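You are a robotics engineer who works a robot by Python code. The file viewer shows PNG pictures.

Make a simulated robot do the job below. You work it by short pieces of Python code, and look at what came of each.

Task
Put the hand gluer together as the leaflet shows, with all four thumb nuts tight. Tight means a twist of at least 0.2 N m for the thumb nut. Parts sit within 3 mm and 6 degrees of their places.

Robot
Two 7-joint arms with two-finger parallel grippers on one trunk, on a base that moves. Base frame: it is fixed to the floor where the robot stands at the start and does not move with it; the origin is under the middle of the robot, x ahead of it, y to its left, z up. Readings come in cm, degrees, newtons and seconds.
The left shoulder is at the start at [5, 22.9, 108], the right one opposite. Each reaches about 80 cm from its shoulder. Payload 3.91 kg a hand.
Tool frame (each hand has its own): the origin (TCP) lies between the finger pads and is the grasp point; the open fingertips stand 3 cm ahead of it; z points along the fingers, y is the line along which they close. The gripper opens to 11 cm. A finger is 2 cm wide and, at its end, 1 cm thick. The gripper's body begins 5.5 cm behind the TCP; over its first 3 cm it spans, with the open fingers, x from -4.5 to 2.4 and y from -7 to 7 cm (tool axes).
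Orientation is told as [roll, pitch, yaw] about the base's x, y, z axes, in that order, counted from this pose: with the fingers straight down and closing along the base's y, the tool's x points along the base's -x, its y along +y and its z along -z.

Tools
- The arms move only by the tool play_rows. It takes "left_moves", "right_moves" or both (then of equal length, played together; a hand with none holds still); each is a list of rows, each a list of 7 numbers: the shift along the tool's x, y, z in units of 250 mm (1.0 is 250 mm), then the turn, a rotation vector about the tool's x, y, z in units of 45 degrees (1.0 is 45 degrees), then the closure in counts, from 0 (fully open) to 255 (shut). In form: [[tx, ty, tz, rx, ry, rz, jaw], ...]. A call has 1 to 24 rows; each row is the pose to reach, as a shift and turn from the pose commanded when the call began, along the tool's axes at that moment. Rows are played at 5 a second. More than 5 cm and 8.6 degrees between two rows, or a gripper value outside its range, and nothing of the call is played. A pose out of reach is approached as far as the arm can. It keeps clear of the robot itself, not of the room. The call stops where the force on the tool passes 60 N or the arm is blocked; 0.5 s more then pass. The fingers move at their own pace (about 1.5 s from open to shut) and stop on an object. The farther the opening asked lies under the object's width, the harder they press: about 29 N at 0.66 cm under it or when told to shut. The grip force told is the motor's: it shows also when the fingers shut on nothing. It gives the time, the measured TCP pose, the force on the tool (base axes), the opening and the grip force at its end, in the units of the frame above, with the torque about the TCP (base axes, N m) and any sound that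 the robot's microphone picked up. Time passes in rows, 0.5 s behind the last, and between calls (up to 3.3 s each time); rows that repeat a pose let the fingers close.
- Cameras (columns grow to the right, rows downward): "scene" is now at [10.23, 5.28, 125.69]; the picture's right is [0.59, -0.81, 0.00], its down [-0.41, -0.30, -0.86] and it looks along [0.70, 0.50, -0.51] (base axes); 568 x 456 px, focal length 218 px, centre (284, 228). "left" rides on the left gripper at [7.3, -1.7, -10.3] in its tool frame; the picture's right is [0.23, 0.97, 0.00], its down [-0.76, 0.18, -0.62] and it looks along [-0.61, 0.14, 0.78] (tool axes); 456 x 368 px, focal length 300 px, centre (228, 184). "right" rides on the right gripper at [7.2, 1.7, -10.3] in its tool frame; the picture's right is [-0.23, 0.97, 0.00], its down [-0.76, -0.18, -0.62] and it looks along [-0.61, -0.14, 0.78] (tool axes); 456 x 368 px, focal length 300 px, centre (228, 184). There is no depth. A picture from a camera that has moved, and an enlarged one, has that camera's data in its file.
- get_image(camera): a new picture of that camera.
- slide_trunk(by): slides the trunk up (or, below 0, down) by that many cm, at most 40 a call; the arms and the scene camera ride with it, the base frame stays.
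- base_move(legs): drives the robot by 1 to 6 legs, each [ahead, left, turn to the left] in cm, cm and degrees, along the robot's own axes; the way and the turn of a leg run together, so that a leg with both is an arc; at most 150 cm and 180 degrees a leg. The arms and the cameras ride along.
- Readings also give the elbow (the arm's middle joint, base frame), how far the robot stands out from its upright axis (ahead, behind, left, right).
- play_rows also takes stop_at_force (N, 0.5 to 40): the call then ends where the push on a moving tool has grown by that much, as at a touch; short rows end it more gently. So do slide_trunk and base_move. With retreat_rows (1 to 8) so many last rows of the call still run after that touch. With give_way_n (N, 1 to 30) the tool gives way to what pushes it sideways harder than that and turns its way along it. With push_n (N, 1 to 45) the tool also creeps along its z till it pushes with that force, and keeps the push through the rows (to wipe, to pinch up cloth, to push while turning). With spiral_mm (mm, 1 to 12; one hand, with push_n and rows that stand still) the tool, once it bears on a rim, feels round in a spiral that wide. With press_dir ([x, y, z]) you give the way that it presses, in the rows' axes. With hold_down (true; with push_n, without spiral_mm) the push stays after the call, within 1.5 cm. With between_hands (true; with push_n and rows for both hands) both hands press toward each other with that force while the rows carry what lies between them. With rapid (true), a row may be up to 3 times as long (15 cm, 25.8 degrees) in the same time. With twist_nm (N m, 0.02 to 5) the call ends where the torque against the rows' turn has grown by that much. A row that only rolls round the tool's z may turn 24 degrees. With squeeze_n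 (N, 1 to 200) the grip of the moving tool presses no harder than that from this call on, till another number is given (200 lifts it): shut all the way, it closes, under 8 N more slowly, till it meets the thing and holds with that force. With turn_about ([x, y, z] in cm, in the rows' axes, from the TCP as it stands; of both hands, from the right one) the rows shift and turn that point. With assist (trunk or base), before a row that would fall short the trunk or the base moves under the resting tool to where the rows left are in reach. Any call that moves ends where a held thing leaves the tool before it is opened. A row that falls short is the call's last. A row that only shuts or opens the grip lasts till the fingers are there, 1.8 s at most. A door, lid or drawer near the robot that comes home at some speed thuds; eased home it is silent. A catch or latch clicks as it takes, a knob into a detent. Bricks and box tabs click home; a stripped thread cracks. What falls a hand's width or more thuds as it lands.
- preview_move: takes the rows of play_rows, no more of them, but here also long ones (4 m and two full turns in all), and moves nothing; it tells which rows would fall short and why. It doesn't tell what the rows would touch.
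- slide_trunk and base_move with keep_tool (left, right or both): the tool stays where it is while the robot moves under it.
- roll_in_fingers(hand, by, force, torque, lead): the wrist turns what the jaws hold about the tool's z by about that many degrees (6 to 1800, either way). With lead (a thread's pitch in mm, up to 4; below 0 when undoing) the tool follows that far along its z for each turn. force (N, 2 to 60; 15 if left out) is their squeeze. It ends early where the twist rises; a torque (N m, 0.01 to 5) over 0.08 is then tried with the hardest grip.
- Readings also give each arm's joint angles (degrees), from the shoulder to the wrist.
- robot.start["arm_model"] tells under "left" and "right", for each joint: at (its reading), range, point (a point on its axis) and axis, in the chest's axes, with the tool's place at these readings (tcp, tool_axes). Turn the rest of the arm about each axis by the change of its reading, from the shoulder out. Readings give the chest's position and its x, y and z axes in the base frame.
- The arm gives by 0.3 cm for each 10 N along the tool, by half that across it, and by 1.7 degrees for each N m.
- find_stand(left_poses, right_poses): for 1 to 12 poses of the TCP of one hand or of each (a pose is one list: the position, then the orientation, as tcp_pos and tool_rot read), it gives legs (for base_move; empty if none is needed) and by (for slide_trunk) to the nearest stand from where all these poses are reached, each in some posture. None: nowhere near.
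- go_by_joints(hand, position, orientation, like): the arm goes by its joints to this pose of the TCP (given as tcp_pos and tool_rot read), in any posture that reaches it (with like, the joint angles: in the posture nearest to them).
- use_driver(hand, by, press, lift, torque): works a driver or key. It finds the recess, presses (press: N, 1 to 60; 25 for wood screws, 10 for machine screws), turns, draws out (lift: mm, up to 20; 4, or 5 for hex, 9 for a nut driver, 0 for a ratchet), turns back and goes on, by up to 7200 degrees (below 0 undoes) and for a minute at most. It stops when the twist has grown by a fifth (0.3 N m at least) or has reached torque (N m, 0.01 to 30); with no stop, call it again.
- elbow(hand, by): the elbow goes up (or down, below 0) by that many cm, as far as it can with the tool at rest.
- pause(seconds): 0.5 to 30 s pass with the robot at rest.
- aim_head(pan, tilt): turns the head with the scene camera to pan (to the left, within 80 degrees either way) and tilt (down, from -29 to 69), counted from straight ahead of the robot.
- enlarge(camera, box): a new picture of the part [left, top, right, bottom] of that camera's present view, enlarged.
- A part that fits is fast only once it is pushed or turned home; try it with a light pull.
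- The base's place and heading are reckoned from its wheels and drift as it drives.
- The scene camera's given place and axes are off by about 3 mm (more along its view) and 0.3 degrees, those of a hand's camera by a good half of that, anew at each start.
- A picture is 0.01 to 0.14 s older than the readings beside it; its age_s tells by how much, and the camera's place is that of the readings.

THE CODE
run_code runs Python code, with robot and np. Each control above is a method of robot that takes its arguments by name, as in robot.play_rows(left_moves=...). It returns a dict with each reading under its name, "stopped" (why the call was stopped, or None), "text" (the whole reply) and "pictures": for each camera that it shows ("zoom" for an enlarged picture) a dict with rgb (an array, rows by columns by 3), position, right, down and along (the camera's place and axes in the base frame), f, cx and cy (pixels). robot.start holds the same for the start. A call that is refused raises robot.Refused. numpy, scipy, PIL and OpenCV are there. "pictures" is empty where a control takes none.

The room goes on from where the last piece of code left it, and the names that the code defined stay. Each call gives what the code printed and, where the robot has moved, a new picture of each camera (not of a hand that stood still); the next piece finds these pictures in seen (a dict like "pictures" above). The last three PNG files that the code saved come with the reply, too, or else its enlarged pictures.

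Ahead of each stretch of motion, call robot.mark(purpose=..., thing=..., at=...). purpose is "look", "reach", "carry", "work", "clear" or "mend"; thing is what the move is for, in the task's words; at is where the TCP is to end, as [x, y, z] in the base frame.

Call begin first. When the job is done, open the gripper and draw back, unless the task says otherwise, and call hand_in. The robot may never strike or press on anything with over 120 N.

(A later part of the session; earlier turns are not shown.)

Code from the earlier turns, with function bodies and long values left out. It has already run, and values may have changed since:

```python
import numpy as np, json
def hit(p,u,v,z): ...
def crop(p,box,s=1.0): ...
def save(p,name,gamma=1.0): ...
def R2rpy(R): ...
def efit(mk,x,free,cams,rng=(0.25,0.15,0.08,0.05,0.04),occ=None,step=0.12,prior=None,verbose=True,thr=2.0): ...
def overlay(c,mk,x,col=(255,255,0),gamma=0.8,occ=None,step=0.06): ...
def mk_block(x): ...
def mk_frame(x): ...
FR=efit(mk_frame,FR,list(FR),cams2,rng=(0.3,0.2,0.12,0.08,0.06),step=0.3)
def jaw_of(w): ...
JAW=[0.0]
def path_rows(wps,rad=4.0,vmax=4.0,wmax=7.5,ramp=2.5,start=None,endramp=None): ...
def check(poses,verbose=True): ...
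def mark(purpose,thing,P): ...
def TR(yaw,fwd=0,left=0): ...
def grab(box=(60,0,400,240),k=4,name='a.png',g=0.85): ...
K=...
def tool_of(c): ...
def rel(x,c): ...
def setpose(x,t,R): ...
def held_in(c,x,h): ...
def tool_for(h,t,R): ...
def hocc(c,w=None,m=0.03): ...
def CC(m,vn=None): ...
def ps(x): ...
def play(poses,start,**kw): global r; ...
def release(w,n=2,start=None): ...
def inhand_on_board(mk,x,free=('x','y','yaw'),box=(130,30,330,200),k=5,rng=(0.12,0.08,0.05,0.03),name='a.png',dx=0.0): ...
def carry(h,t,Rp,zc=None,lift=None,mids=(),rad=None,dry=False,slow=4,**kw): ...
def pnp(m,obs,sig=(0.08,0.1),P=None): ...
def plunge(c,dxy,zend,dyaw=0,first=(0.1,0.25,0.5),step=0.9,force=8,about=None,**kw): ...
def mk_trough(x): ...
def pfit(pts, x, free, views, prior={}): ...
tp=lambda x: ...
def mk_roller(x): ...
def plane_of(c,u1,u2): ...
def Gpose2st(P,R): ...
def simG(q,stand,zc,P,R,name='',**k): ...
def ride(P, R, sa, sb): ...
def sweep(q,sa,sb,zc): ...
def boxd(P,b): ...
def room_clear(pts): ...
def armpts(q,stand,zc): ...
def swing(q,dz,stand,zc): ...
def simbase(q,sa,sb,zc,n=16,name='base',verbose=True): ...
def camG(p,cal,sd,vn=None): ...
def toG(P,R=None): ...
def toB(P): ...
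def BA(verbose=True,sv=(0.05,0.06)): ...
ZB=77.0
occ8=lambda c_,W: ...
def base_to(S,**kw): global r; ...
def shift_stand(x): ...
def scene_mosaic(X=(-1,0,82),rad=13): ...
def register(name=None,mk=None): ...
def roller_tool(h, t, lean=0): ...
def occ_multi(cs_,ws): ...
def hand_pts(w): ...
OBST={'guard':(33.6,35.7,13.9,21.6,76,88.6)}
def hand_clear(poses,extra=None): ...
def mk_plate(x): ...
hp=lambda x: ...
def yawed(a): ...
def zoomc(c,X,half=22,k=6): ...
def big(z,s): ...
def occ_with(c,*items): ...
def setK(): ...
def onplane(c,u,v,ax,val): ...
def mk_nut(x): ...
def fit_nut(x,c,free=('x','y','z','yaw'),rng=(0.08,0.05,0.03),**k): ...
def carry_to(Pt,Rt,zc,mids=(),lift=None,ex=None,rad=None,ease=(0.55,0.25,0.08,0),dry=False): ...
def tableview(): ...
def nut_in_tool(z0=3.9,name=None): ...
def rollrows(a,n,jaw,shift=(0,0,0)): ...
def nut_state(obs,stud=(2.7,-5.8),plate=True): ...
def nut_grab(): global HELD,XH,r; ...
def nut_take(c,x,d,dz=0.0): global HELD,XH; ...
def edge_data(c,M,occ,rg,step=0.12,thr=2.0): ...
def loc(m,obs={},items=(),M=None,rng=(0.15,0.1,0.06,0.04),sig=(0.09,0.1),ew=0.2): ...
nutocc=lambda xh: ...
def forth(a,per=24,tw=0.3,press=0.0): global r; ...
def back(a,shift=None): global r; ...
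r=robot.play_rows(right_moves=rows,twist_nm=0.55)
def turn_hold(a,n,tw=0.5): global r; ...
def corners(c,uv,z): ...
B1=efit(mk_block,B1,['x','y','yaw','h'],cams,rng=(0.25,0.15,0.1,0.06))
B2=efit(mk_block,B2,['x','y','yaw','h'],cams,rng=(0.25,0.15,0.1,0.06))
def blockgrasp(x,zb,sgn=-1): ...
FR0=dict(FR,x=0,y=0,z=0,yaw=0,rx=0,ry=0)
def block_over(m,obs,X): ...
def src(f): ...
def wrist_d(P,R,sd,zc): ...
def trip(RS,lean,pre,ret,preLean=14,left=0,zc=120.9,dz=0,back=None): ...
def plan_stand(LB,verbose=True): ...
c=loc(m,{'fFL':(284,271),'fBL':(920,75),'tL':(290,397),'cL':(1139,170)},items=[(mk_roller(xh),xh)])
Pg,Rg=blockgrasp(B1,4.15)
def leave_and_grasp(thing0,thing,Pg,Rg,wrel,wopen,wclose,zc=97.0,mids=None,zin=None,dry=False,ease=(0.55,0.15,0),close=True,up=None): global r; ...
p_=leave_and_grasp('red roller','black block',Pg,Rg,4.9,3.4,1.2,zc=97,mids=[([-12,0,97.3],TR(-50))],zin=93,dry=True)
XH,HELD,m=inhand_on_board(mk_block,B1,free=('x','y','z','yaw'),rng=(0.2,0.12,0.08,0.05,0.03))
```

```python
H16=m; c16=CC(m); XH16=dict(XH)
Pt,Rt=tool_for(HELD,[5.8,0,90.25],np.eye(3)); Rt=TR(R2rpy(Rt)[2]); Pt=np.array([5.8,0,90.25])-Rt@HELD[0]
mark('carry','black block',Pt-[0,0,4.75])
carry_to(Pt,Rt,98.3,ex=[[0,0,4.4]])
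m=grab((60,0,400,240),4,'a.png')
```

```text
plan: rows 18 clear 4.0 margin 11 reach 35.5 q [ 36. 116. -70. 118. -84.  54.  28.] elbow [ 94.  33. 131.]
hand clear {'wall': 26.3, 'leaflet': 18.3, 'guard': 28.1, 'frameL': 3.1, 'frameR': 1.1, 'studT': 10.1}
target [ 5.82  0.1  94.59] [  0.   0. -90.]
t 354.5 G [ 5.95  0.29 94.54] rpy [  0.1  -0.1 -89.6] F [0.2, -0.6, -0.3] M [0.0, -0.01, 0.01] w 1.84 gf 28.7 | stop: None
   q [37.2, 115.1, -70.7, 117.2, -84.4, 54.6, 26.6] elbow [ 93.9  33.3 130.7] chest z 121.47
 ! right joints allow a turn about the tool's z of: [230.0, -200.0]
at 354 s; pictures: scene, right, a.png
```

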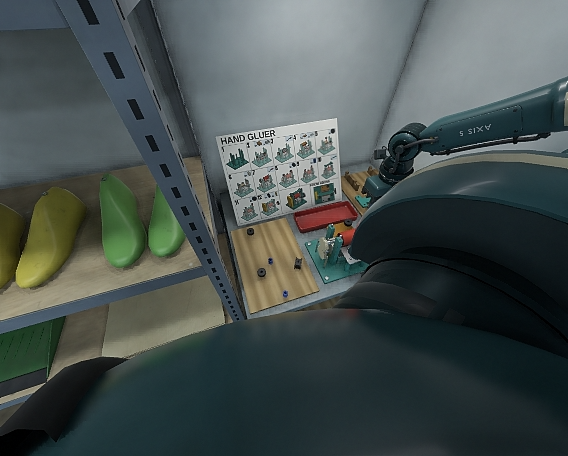

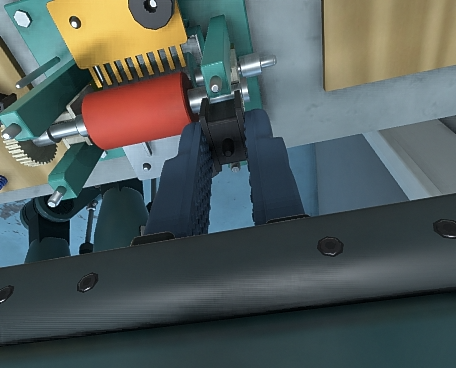

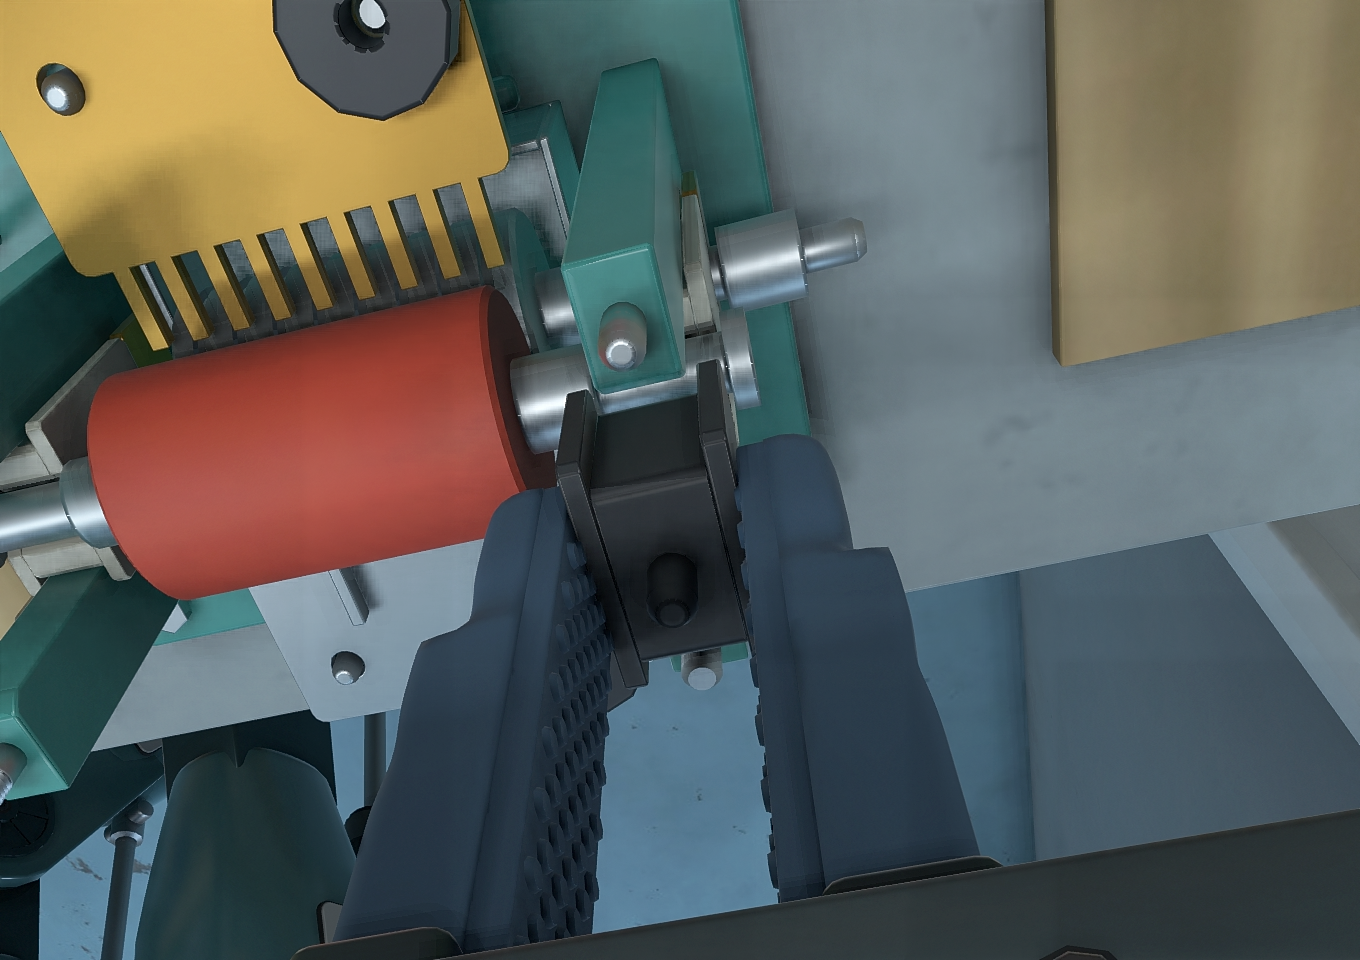

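```python
c,xh2=block_over(m,{'fBR':(620,354),'fFR':(701,678),'cL':(56,97),'tL':(344,676)},5.8)
```

```text
loc [ 0.01 -0.08 -0.04 -0.03 -0.07  0.06] edges 613 med 0.82 {'fBR': [0.4, -0.3], 'fFR': [0.2, 0.5], 'cL': [0.9, -0.4], 'tL': [0.2, 0.6]}
held {'x': 5.96, 'y': 0.26, 'z': 90.18, 'yaw': 0.34, 'rx': 0.0, 'ry': -0.01}
{'x': 5.985, 'y': 0.281, 'z': 90.216, 'yaw': 1.056} n 106 med 0.28
[ 5.97  0.37 94.52] [  0.1  -0.1 -89.7]
at 354 s; pictures: a.png
```

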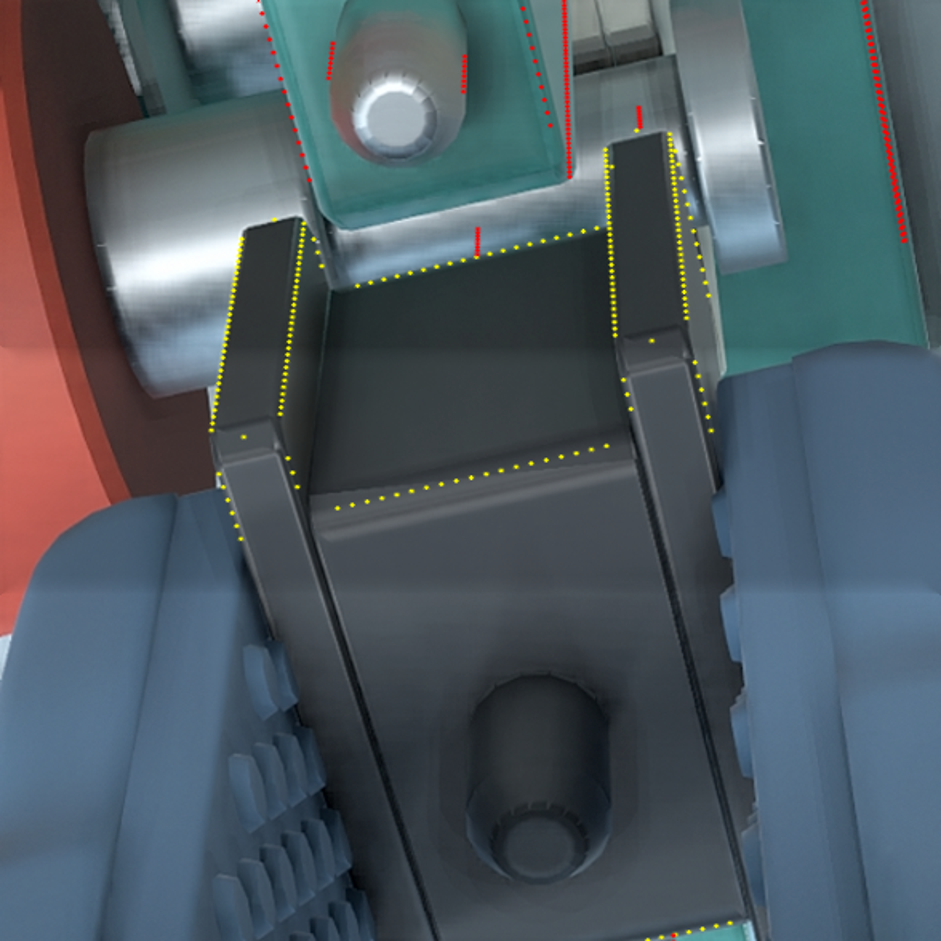

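```python
plunge(c,(-0.175,-0.265),89.8,dyaw=-0.7,first=(0.06,0.2,0.45),force=6)
m=grab((60,0,400,240),3,'a.png')
```

```text
plan: rows 8 clear 3.8 margin 26 reach 36.2 q [ 35. 110. -75. 115. -90.  48.  31.] elbow [ 94.  35. 129.]
t 357.2 G [ 5.81 -0.09 89.87] rpy [ -0.1  -0.2 -90.4] F [0.2, -0.7, 0.3] M [-0.01, -0.02, 0.04] w 1.84 gf 28.5 | stop: None
   q [34.1, 109.8, -74.9, 114.7, -89.6, 48.1, 30.6] elbow [ 93.9  35.4 128.9] chest z 121.47
 ! right joints allow a turn about the tool's z of: [140.0, -200.0]
at 357 s; pictures: scene, right, a.png
```

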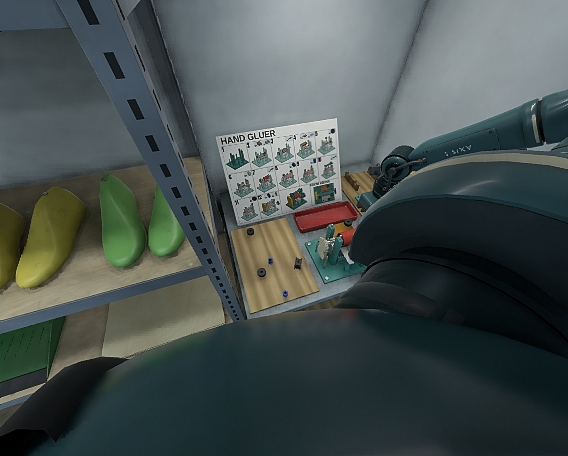

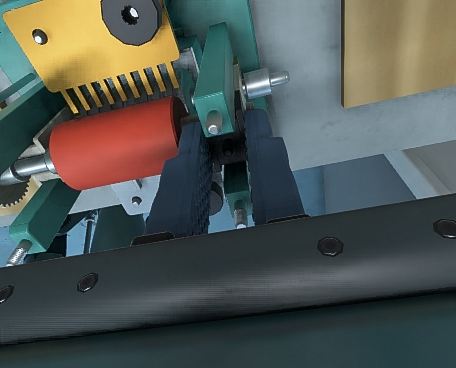

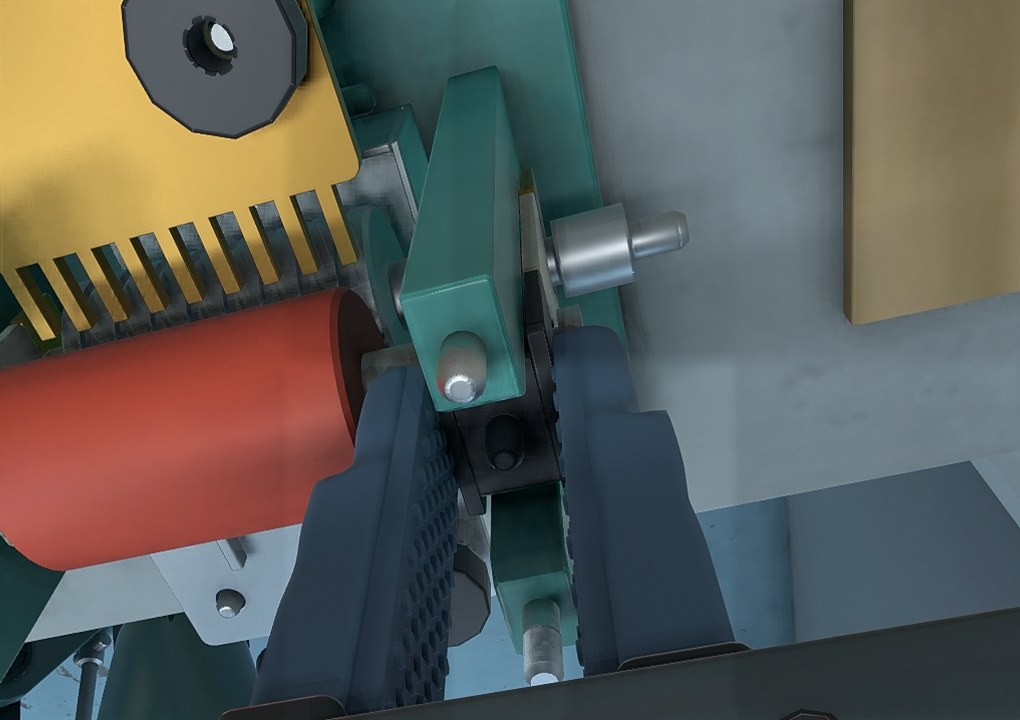

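```python
Pg,Rg=blockgrasp(B2,4.15)
leave_and_grasp('black block','black block',Pg,Rg,2.5,3.6,1.2,zc=96.5,mids=[([-9,0.2,96.8],TR(-107))],zin=94.5)
XH,HELD,m=inhand_on_board(mk_block,B2,free=('x','y','z','yaw'),rng=(0.2,0.12,0.08,0.05,0.03))
```

```text
plan: rows 17 clear 3.9 margin 13 reach 36.1 q [  25.   69.  -59.  117. -123.   72.  101.] elbow [ 89.  45. 110.]
first sideways at [ 5.8 -0.1 93.1] [ 4.7 -0.1 96.8]
hand clear {'wall': 27.3, 'leaflet': 18.3, 'guard': 29.1, 'frameL': 2.6, 'frameR': 2.7, 'studT': 10.6}
t 357.8 G [ 5.780e+00 -5.000e-02  8.969e+01] rpy [ -0.    0.2 -90.4] F [0.1, 0.8, 0.5] M [0.0, -0.04, 0.04] w 2.42 gf 0.1 | stop: None
   q [34.0, 109.9, -75.0, 114.9, -90.0, 47.8, 30.9] elbow [ 93.9  35.4 128.9] chest z 121.47
 ! right joints allow a turn about the tool's z of: [140.0, -200.0]
t 362.1 G [-15.97   0.51  81.12] rpy [  -0.     0.4 -120.3] F [-0.7, 0.3, 0.0] M [0.0, -0.05, 0.03] w 1.86 gf 28.9 | stop: None
   q [26.8, 69.6, -61.0, 117.1, -122.9, 71.7, 100.6] elbow [ 88.7  44.7 110.6] chest z 121.23
 ! right joints allow a turn about the tool's z of: [70.0, -280.0]
{'x': -16.12, 'y': 0.289, 'z': 76.855, 'yaw': -30.303} n 117 med 0.41
in hand [-0.3   -0.011  4.266] [1.7956e+02 3.0000e-02 9.0040e+01]
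at 362 s; pictures: scene, right, a.png
```

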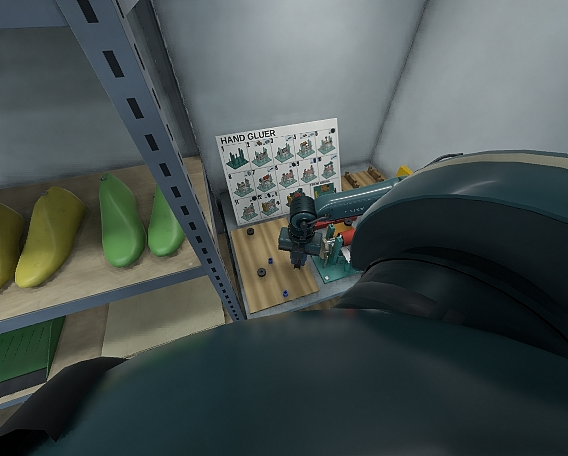

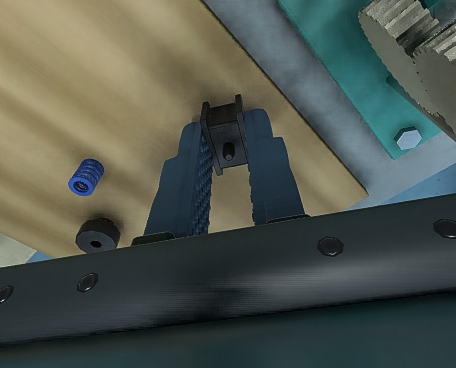

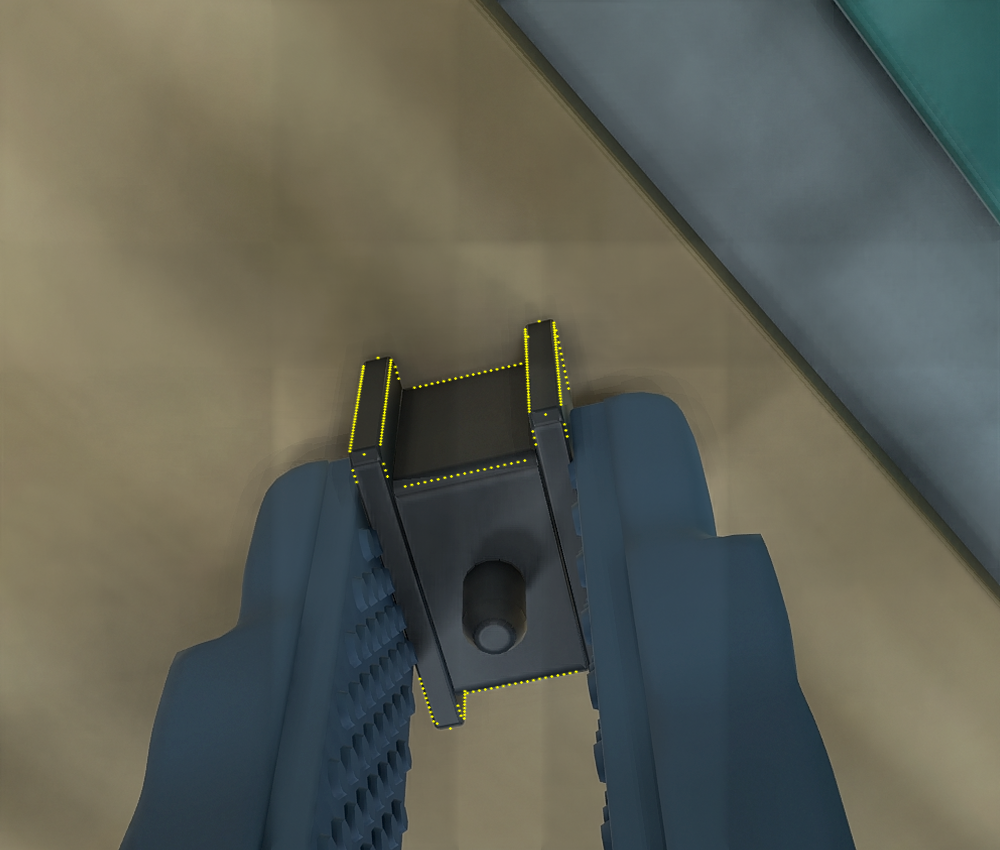

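```python
OBST['gears']=(-9.3,-8.2,-2.1,2.1,79,87.7)
Pt,Rt=tool_for(HELD,[-5.8,0,90.25],np.eye(3)); Rt=TR(R2rpy(Rt)[2]); Pt=np.array([-5.8,0,90.25])-Rt@HELD[0]
mark('carry','black block',Pt-[0,0,4.75])
carry_to(Pt,Rt,98.0,ex=[[0,0,4.3]])
m=grab((60,0,400,240),4,'a.png')
```

```text
plan: rows 15 clear 4.3 margin 12 reach 34.6 q [ 35. 102. -58. 129. -96.  66.  54.] elbow [ 94.  38. 126.]
hand clear {'wall': 37.9, 'leaflet': 19.0, 'guard': 37.8, 'frameL': 1.1, 'frameR': 9.7, 'studT': 12.3, 'gears': 0.4}
target [-5.79  0.3  94.52] [  0.   0. -90.]
t 365.4 G [-5.88  0.23 94.7 ] rpy [ -0.3  -0.1 -90.3] F [0.5, 0.3, -0.1] M [0.01, 0.0, 0.01] w 1.86 gf 29.3 | stop: None
   q [32.7, 102.6, -56.2, 128.5, -95.8, 65.4, 54.0] elbow [ 93.9  37.7 126.3] chest z 121.23
 ! right joints allow a turn about the tool's z of: [110.0, -220.0]
at 365 s; pictures: scene, right, a.png
```

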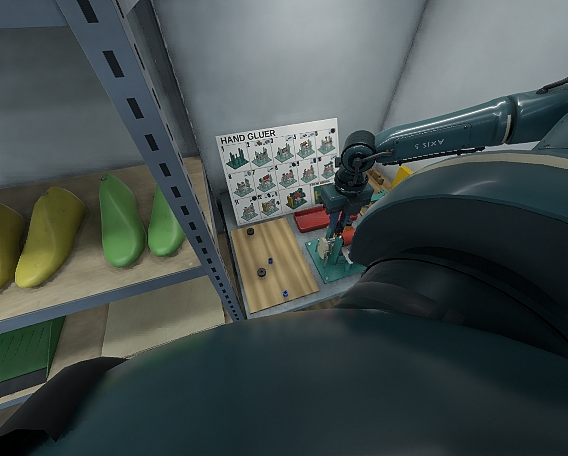

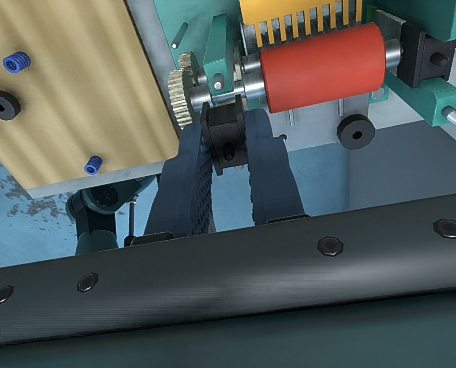

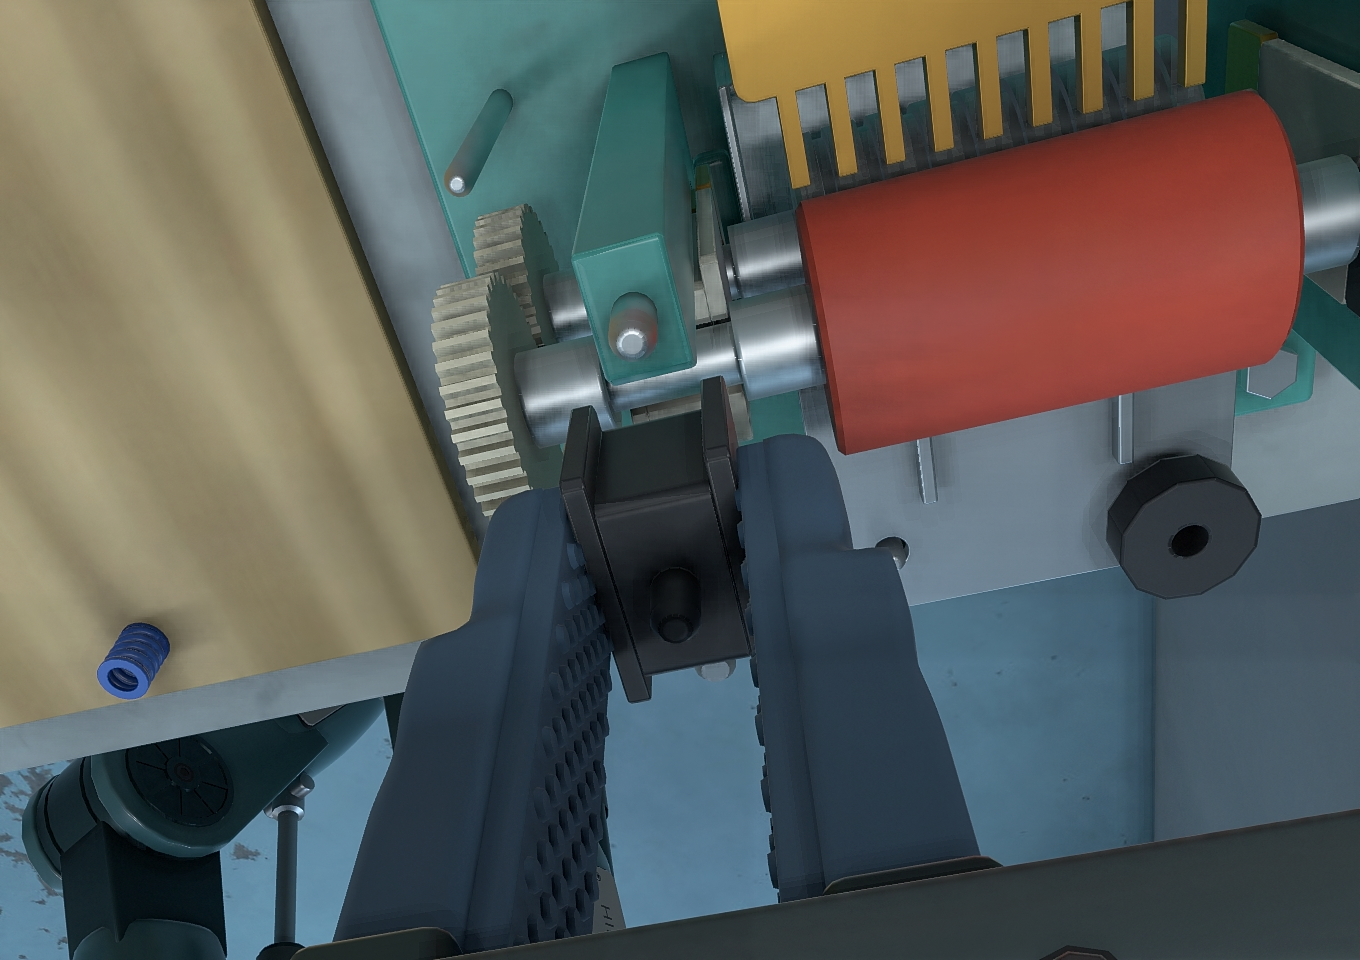

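```python
c,xh2=block_over(m,{'fBL':(631,344),'gB':(457,185),'spr2':(124,679)},-5.8)
```

```text
loc [ 0.1  -0.13  0.02  0.08 -0.07  0.03] edges 552 med 0.42 {'fBL': [0.7, 0.0], 'gB': [0.1, -0.2], 'spr2': [-0.2, -0.5]}
held {'x': -5.81, 'y': 0.01, 'z': 90.33, 'yaw': -0.41, 'rx': -0.42, 'ry': 0.31}
{'x': -5.791, 'y': 0.026, 'z': 90.352, 'yaw': 0.157} n 102 med 0.26
[-5.77  0.31 94.6 ] [ -0.3   0.  -90.4]
at 365 s; pictures: a.png
```

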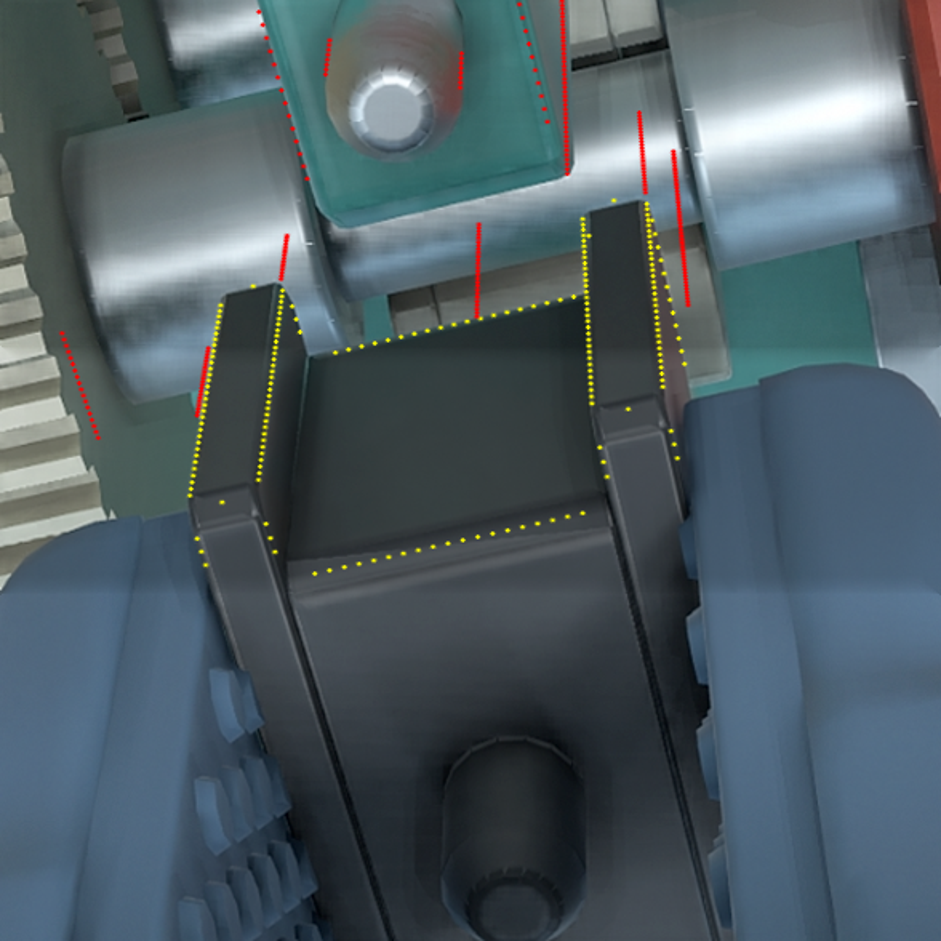

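```python
plunge(c,(0.0,-0.02),89.75,first=(0.25,),force=6)
m=grab((60,0,400,240),3,'a.png')
def mk_spr(x): return dict(cyl=[((0,0,0),2,x['R'],0,x['h'])],edges=[[(x['ri']*np.cos(a),x['ri']*np.sin(a),x['h']) for a in np.linspace(0,2*np.pi,25)]])
Q=hit(c16,196,182,XH16['z']+1.83); print(Q)
SP=efit(mk_spr,dict(R=0.6,ri=0.36,h=1.8,x=Q[0],y=Q[1],z=XH16['z'],yaw=0,rx=0,ry=0),['x','y','R','ri','h'],[c16],rng=(0.1,0.06,0.04,0.03),step=0.05)
save(crop(overlay(c16,mk_spr,SP),[60,10,360,310],2.5),'b.png')
```

```text
plan: rows 7 clear 4.7 margin 15 reach 31.5 q [  29.   97.  -60.  125. -103.   61.   57.] elbow [ 94.  40. 124.]
t 367.8 G [-5.85  0.13 89.59] rpy [ -0.3  -0.  -90.4] F [1.6, -0.3, 0.9] M [0.0, 0.01, -0.01] w 1.86 gf 28.8 | stop: None
   q [28.6, 97.3, -60.1, 125.1, -103.4, 60.7, 56.5] elbow [ 93.7  39.5 123.8] chest z 121.23
 ! right joints allow a turn about the tool's z of: [110.0, -230.0]
[-23.9221759    3.84468022  78.61149067]
{'x': -23.952, 'y': 3.812, 'R': 0.662, 'ri': 0.41, 'h': 1.846} n 288 med 0.56
at 368 s; pictures: scene, right, a.png, b.png
```

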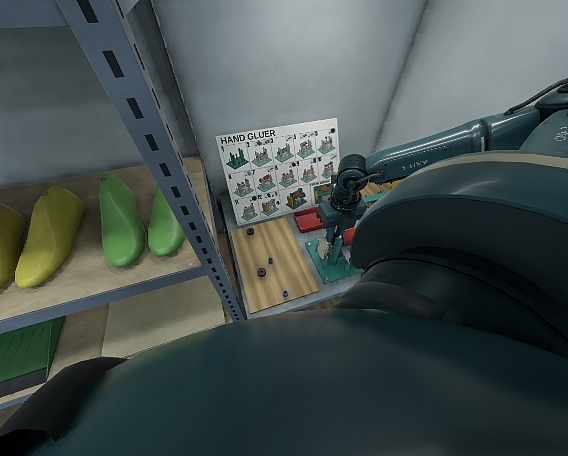

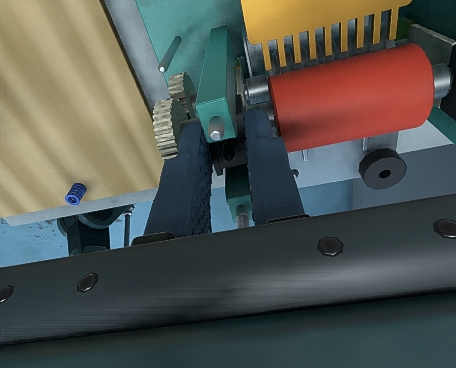

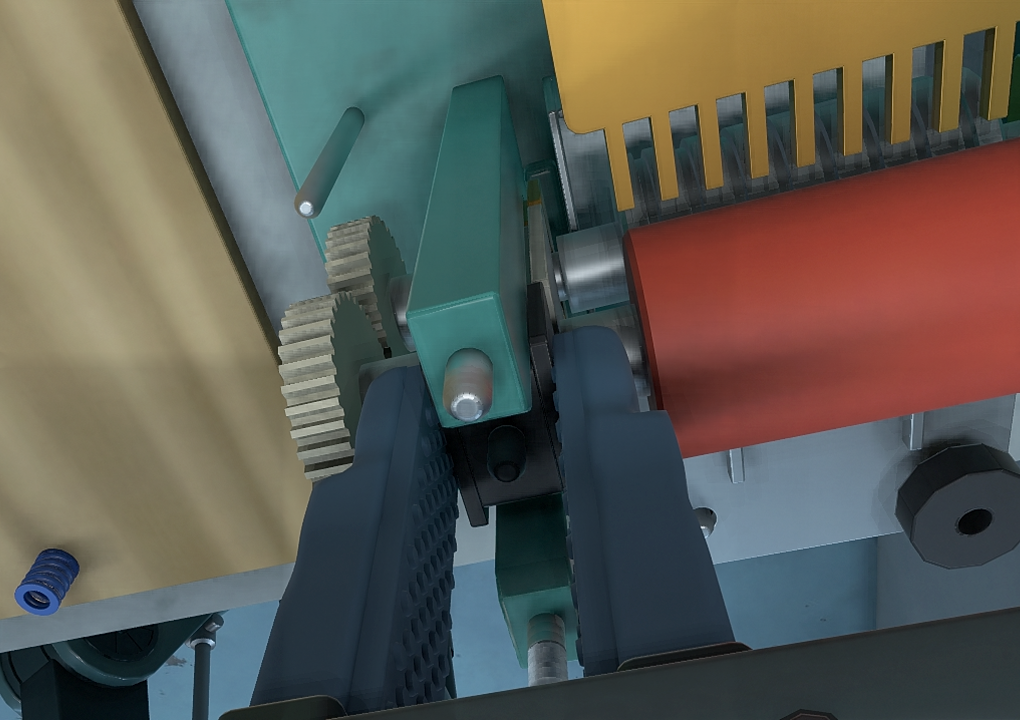

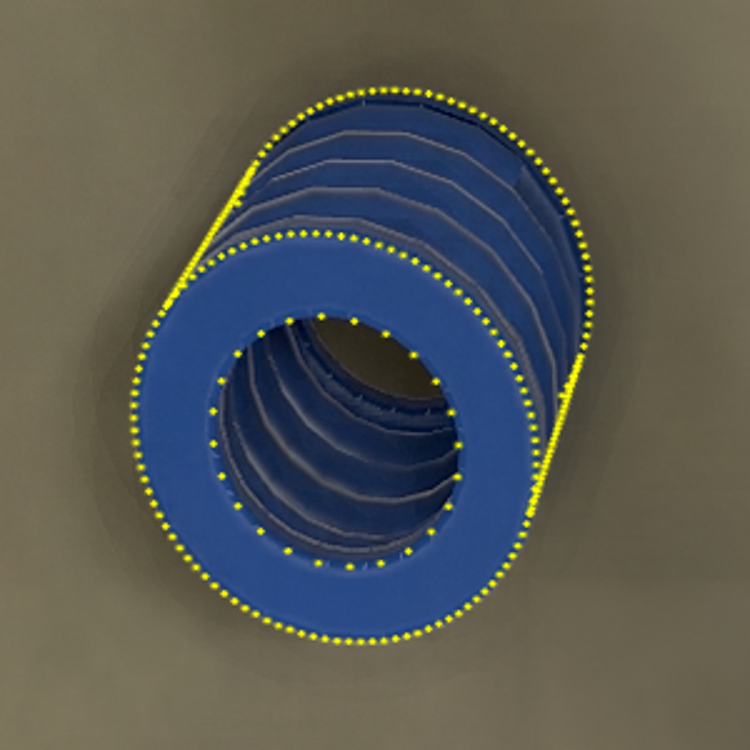

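```python
OBST['redroller']=(-3.4,3.4,-2,2,83,87.5)
Pg=np.array([-23.77,3.88,ZB+3.7]); Rg=TR(-90)
leave_and_grasp('black block','blue spring',Pg,Rg,2.4,2.8,0.6,zc=96.2,mids=[([-17,2.4,96],TR(-90))],zin=93)
def spr_in_hand(name='a.png',z0=3.8):
    global XH,HELD
    m=grab((170,70,290,190),6,None); c=CC(m); P,R=tool_of(c); t=P+R@[0,0,z0]
    x=dict(SP,x=t[0],y=t[1],z=t[2]); x=efit(mk_spr,x,['x','y'],[c],rng=(0.3,0.2,0.1),occ=hocc(c),step=0.05,verbose=False)
    XH=efit(mk_spr,x,['x','y','z'],[c],rng=(0.1,0.06,0.04,0.03),occ=hocc(c),step=0.05); HELD=rel(XH,c); print('in hand',HELD[0].round(3))
    save(overlay(c,mk_spr,XH,occ=hocc(c),step=0.1),name); return m
m=spr_in_hand()
```

```text
plan: rows 16 clear 4.1 margin 14 reach 39.4 q [  33.   53.  -59.  107. -125.   82.   70.] elbow [ 83.  48. 105.]
first sideways at [-5.8  0.1 92.8] [-6.9  0.3 96.4]
hand clear {'wall': 38.9, 'leaflet': 13.9, 'guard': 38.7, 'frameL': 2.3, 'frameR': 10.2, 'studT': 12.6, 'gears': 5.7, 'redroller': 6.1}
t 368.4 G [-5.85  0.12 89.59] rpy [ -0.3  -0.  -90.4] F [0.3, -0.5, 0.1] M [0.02, -0.01, 0.01] w 2.36 gf 0.0 | stop: None
   q [28.6, 97.3, -60.1, 125.2, -103.4, 60.7, 56.6] elbow [ 93.7  39.5 123.8] chest z 121.23
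 ! right joints allow a turn about the tool's z of: [110.0, -230.0]
t 372.5 G [-23.8    3.83  80.66] rpy [  0.2   0.  -89.9] F [0.3, 0.3, 0.0] M [-0.01, 0.0, -0.03] w 1.21 gf 29.0 | stop: None
   q [33.6, 53.3, -60.2, 107.1, -124.9, 81.8, 70.4] elbow [ 82.5  48.2 105.4] chest z 121.27
 ! right joints allow a turn about the tool's z of: [140.0, -250.0]
{'x': -23.803, 'y': 3.772, 'z': 76.688} n 167 med 0.66
in hand [-0.055 -0.023  3.97 ]
at 373 s; pictures: scene, right, a.png
```

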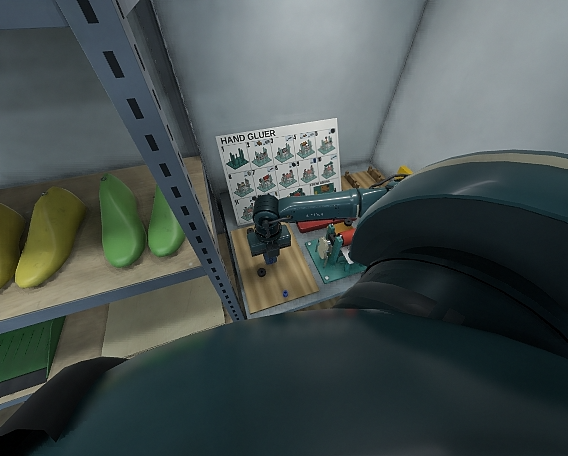

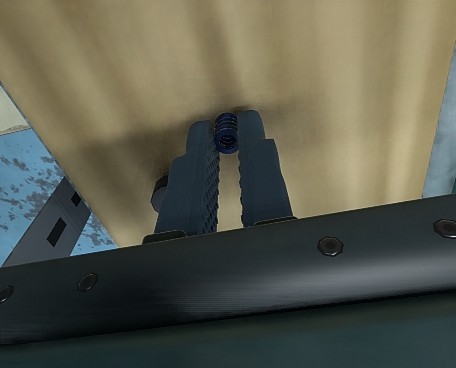

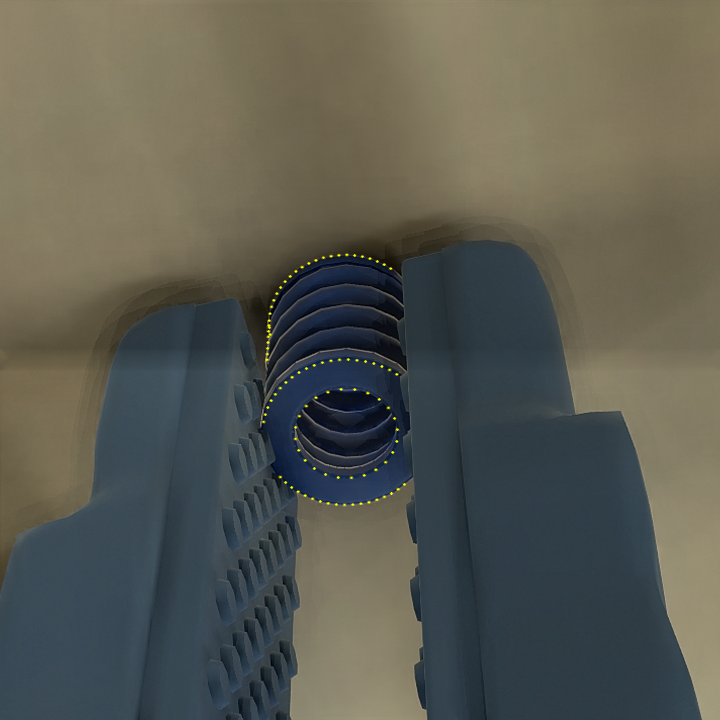

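```python
def along_ray(h,z): o=K['o']; return o+(h-o)*(z-o[2])/(h[2]-o[2])
HELD=(along_ray(HELD[0],3.87),HELD[1]); print(HELD[0])
Rt=TR(-90); Pt=np.array([5.8,0,90.4])-Rt@HELD[0]
mark('carry','blue spring',Pt-[0,0,2.7])
carry_to(Pt,Rt,97.6,ex=[[0,0,3.9]])
m=grab((60,0,400,240),4,'a.png')
```

```text
[-0.00462735 -0.01079114  3.87      ]
plan: rows 18 clear 4.1 margin 15 reach 39.0 q [ 34. 116. -69. 118. -84.  52.  28.] elbow [ 94.  33. 132.]
hand clear {'wall': 26.3, 'leaflet': 14.3, 'guard': 28.0, 'frameL': 2.8, 'frameR': 1.3, 'studT': 10.2, 'gears': 6.0, 'redroller': 5.4}
target [ 5.81  0.   94.27] [  0.   0. -90.]
t 376.4 G [ 5.8   0.25 94.25] rpy [  0.    0.1 -89.9] F [-0.4, -0.3, -0.2] M [0.02, -0.01, 0.01] w 1.21 gf 28.6 | stop: None
   q [35.2, 115.7, -69.7, 117.6, -83.7, 53.3, 26.9] elbow [ 93.8  33.2 131.1] chest z 121.1
 ! right joints allow a turn about the tool's z of: [230.0, -200.0]
at 376 s; pictures: scene, right, a.png
```

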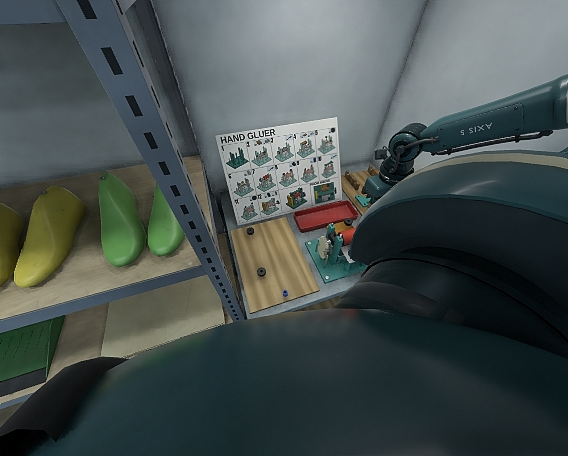

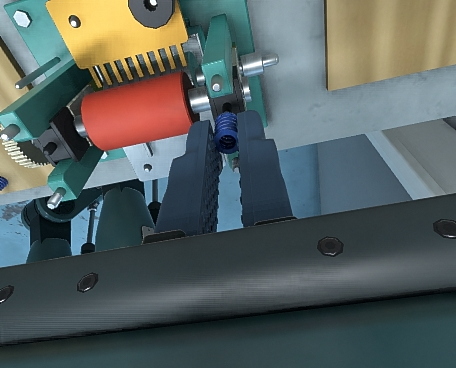

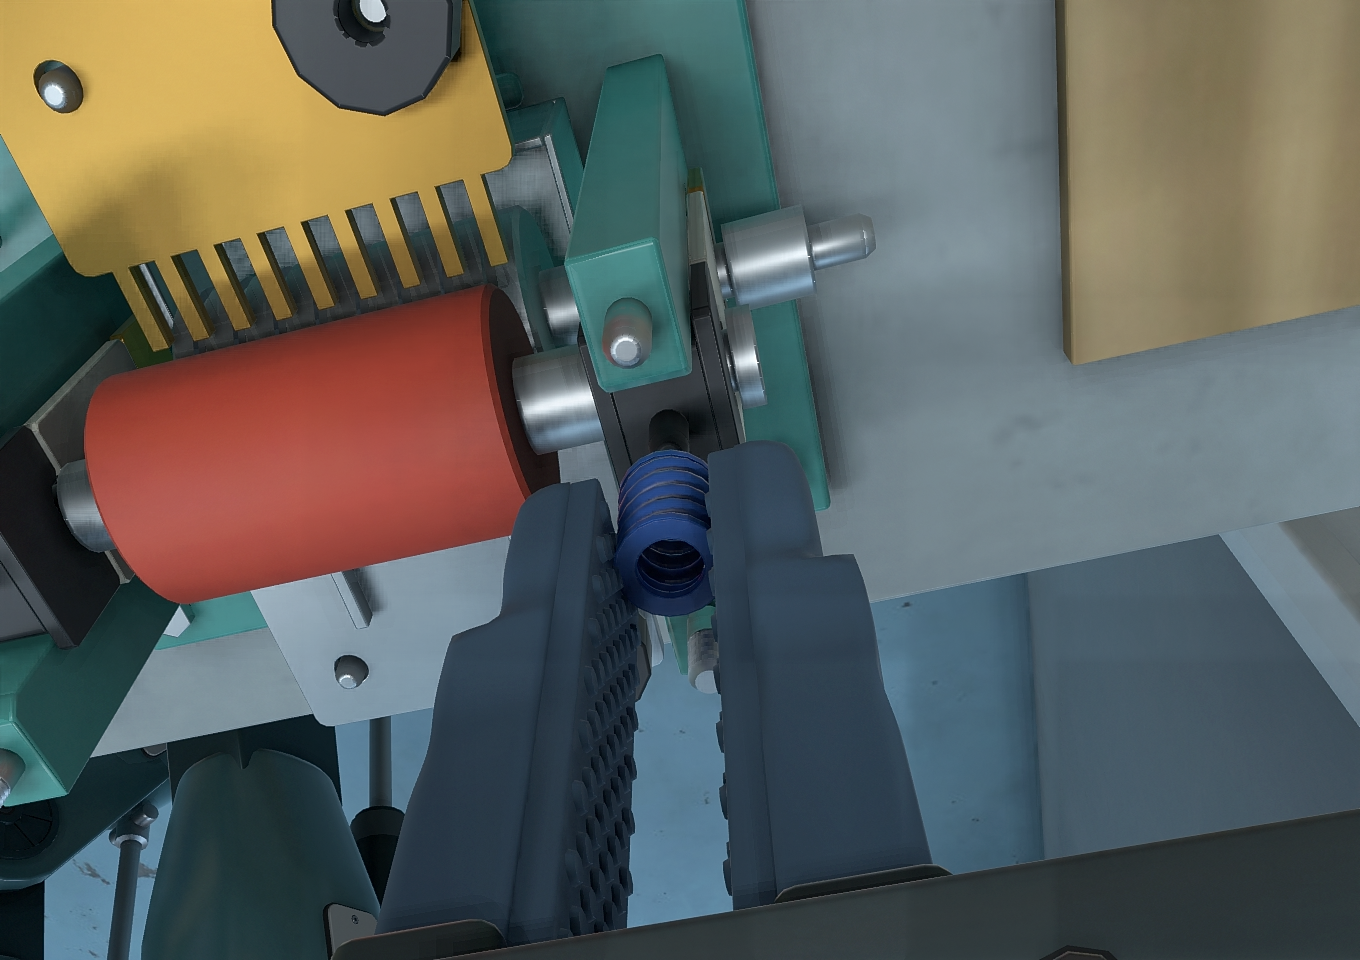

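```python
def mk_peg(x): return dict(cyl=[((0,0,0),2,x['r'],0,0.6)])
def spring_over(m,obs,X):
    c0=CC(m); xh=held_in(c0,XH,HELD)
    c=loc(m,obs,items=[(mk_spr(xh),xh)])
    xh=held_in(c,XH,HELD); print('held',{k:round(float(xh[k]),2) for k in('x','y','z','rx','ry')})
    cz=zoomc(c,[X,0.3,89.5],30,8)
    xh2=efit(mk_spr,xh,['x','y'],[cz],rng=(0.1,0.06,0.04),occ=hocc(c),step=0.05)
    oc_=occ_with(c,(mk_spr(xh2),xh2),(mk_frame(FR),FR0))
    xb=efit(mk_block,dict(B1,x=X,y=0,z=85.5,yaw=0),['x','y'],[cz],rng=(0.15,0.1,0.05),occ=oc_,prior={'y':0.1})
    xp=efit(mk_peg,dict(r=0.275,x=xb['x'],y=xb['y'],z=87.67,yaw=0,rx=0,ry=0),['x','y'],[cz],rng=(0.1,0.06,0.04),occ=oc_,step=0.04,prior={'y':0.1},thr=1.0)
    o=overlay(overlay(overlay(cz,mk_spr,xh2,occ=hocc(c),gamma=0.5,step=0.1),mk_block,xb,col=(255,0,0),gamma=1,occ=oc_),mk_peg,xp,col=(0,255,0),gamma=1,occ=oc_); save(big(o,1.8),'a.png',1)
    print(tool_of(c)[0].round(2),R2rpy(tool_of(c)[1]).round(1)); return c,xh2,xp
c,xh2,xp=spring_over(m,{'fBR':(624,350),'fFR':(706,681),'cL':(53,93),'tL':(347,679)},5.8)
```

```text
loc [ 0.11 -0.02 -0.01 -0.11 -0.08 -0.07] edges 532 med 0.75 {'fBR': [0.1, -0.2], 'fFR': [1.3, 0.0], 'cL': [1.1, 0.3], 'tL': [-0.1, 0.7]}
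held {'x': 5.87, 'y': 0.23, 'z': 90.39, 'rx': 0.01, 'ry': 0.33}
{'x': 5.866, 'y': 0.234} n 120 med 0.37
{'x': 5.79, 'y': -0.0} n 22 med 0.35
{'x': 5.776, 'y': -0.009} n 68 med 0.32
[ 5.88  0.23 94.26] [ -0.1   0.  -89.9]
at 376 s; pictures: a.png
```

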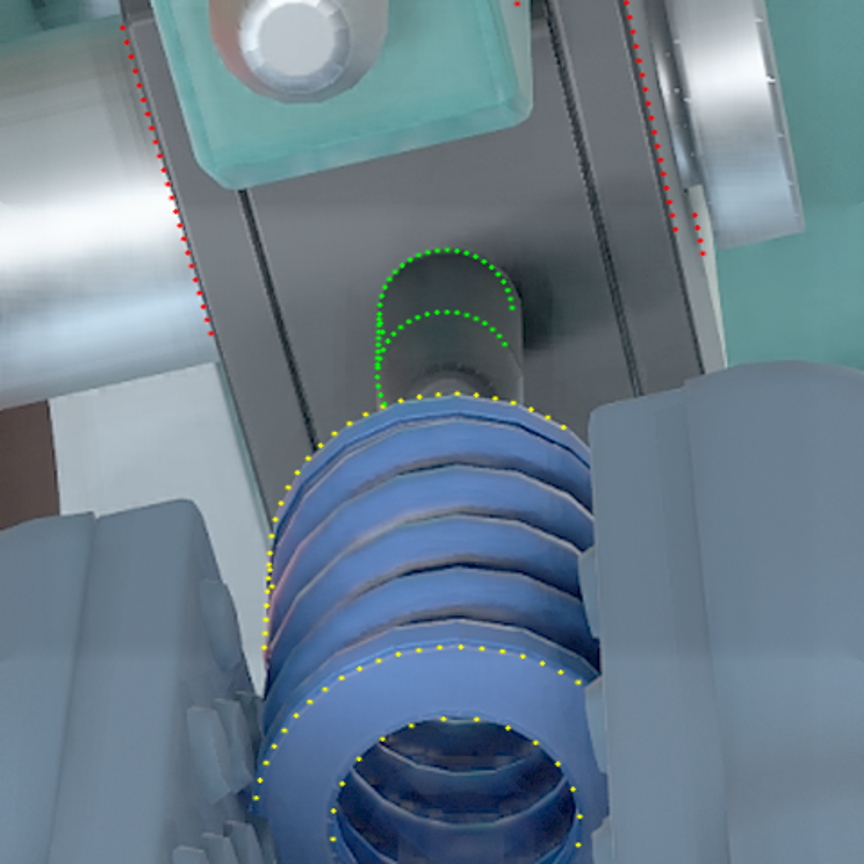

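```python
plunge(c,(5.79-xh2['x'],-0.02-xh2['y']),91.55,first=(0.15,0.45),step=0.55,force=3.5)
m=grab((160,50,300,190),6,'a.png',0.6)
```

```text
plan: rows 7 clear 4.1 margin 26 reach 35.5 q [ 34. 113. -72. 117. -87.  49.  29.] elbow [ 94.  34. 130.]
t 378.2 G [ 5.71 -0.15 91.59] rpy [  0.   -0.  -89.9] F [-0.1, 0.6, -0.8] M [-0.01, -0.01, -0.02] w 1.21 gf 28.7 | stop: None
   q [33.4, 113.0, -72.1, 116.8, -87.1, 49.5, 29.1] elbow [ 93.6  33.9 129.9] chest z 121.1
 ! right joints allow a turn about the tool's z of: [140.0, -200.0]
at 378 s; pictures: scene, right, a.png
```

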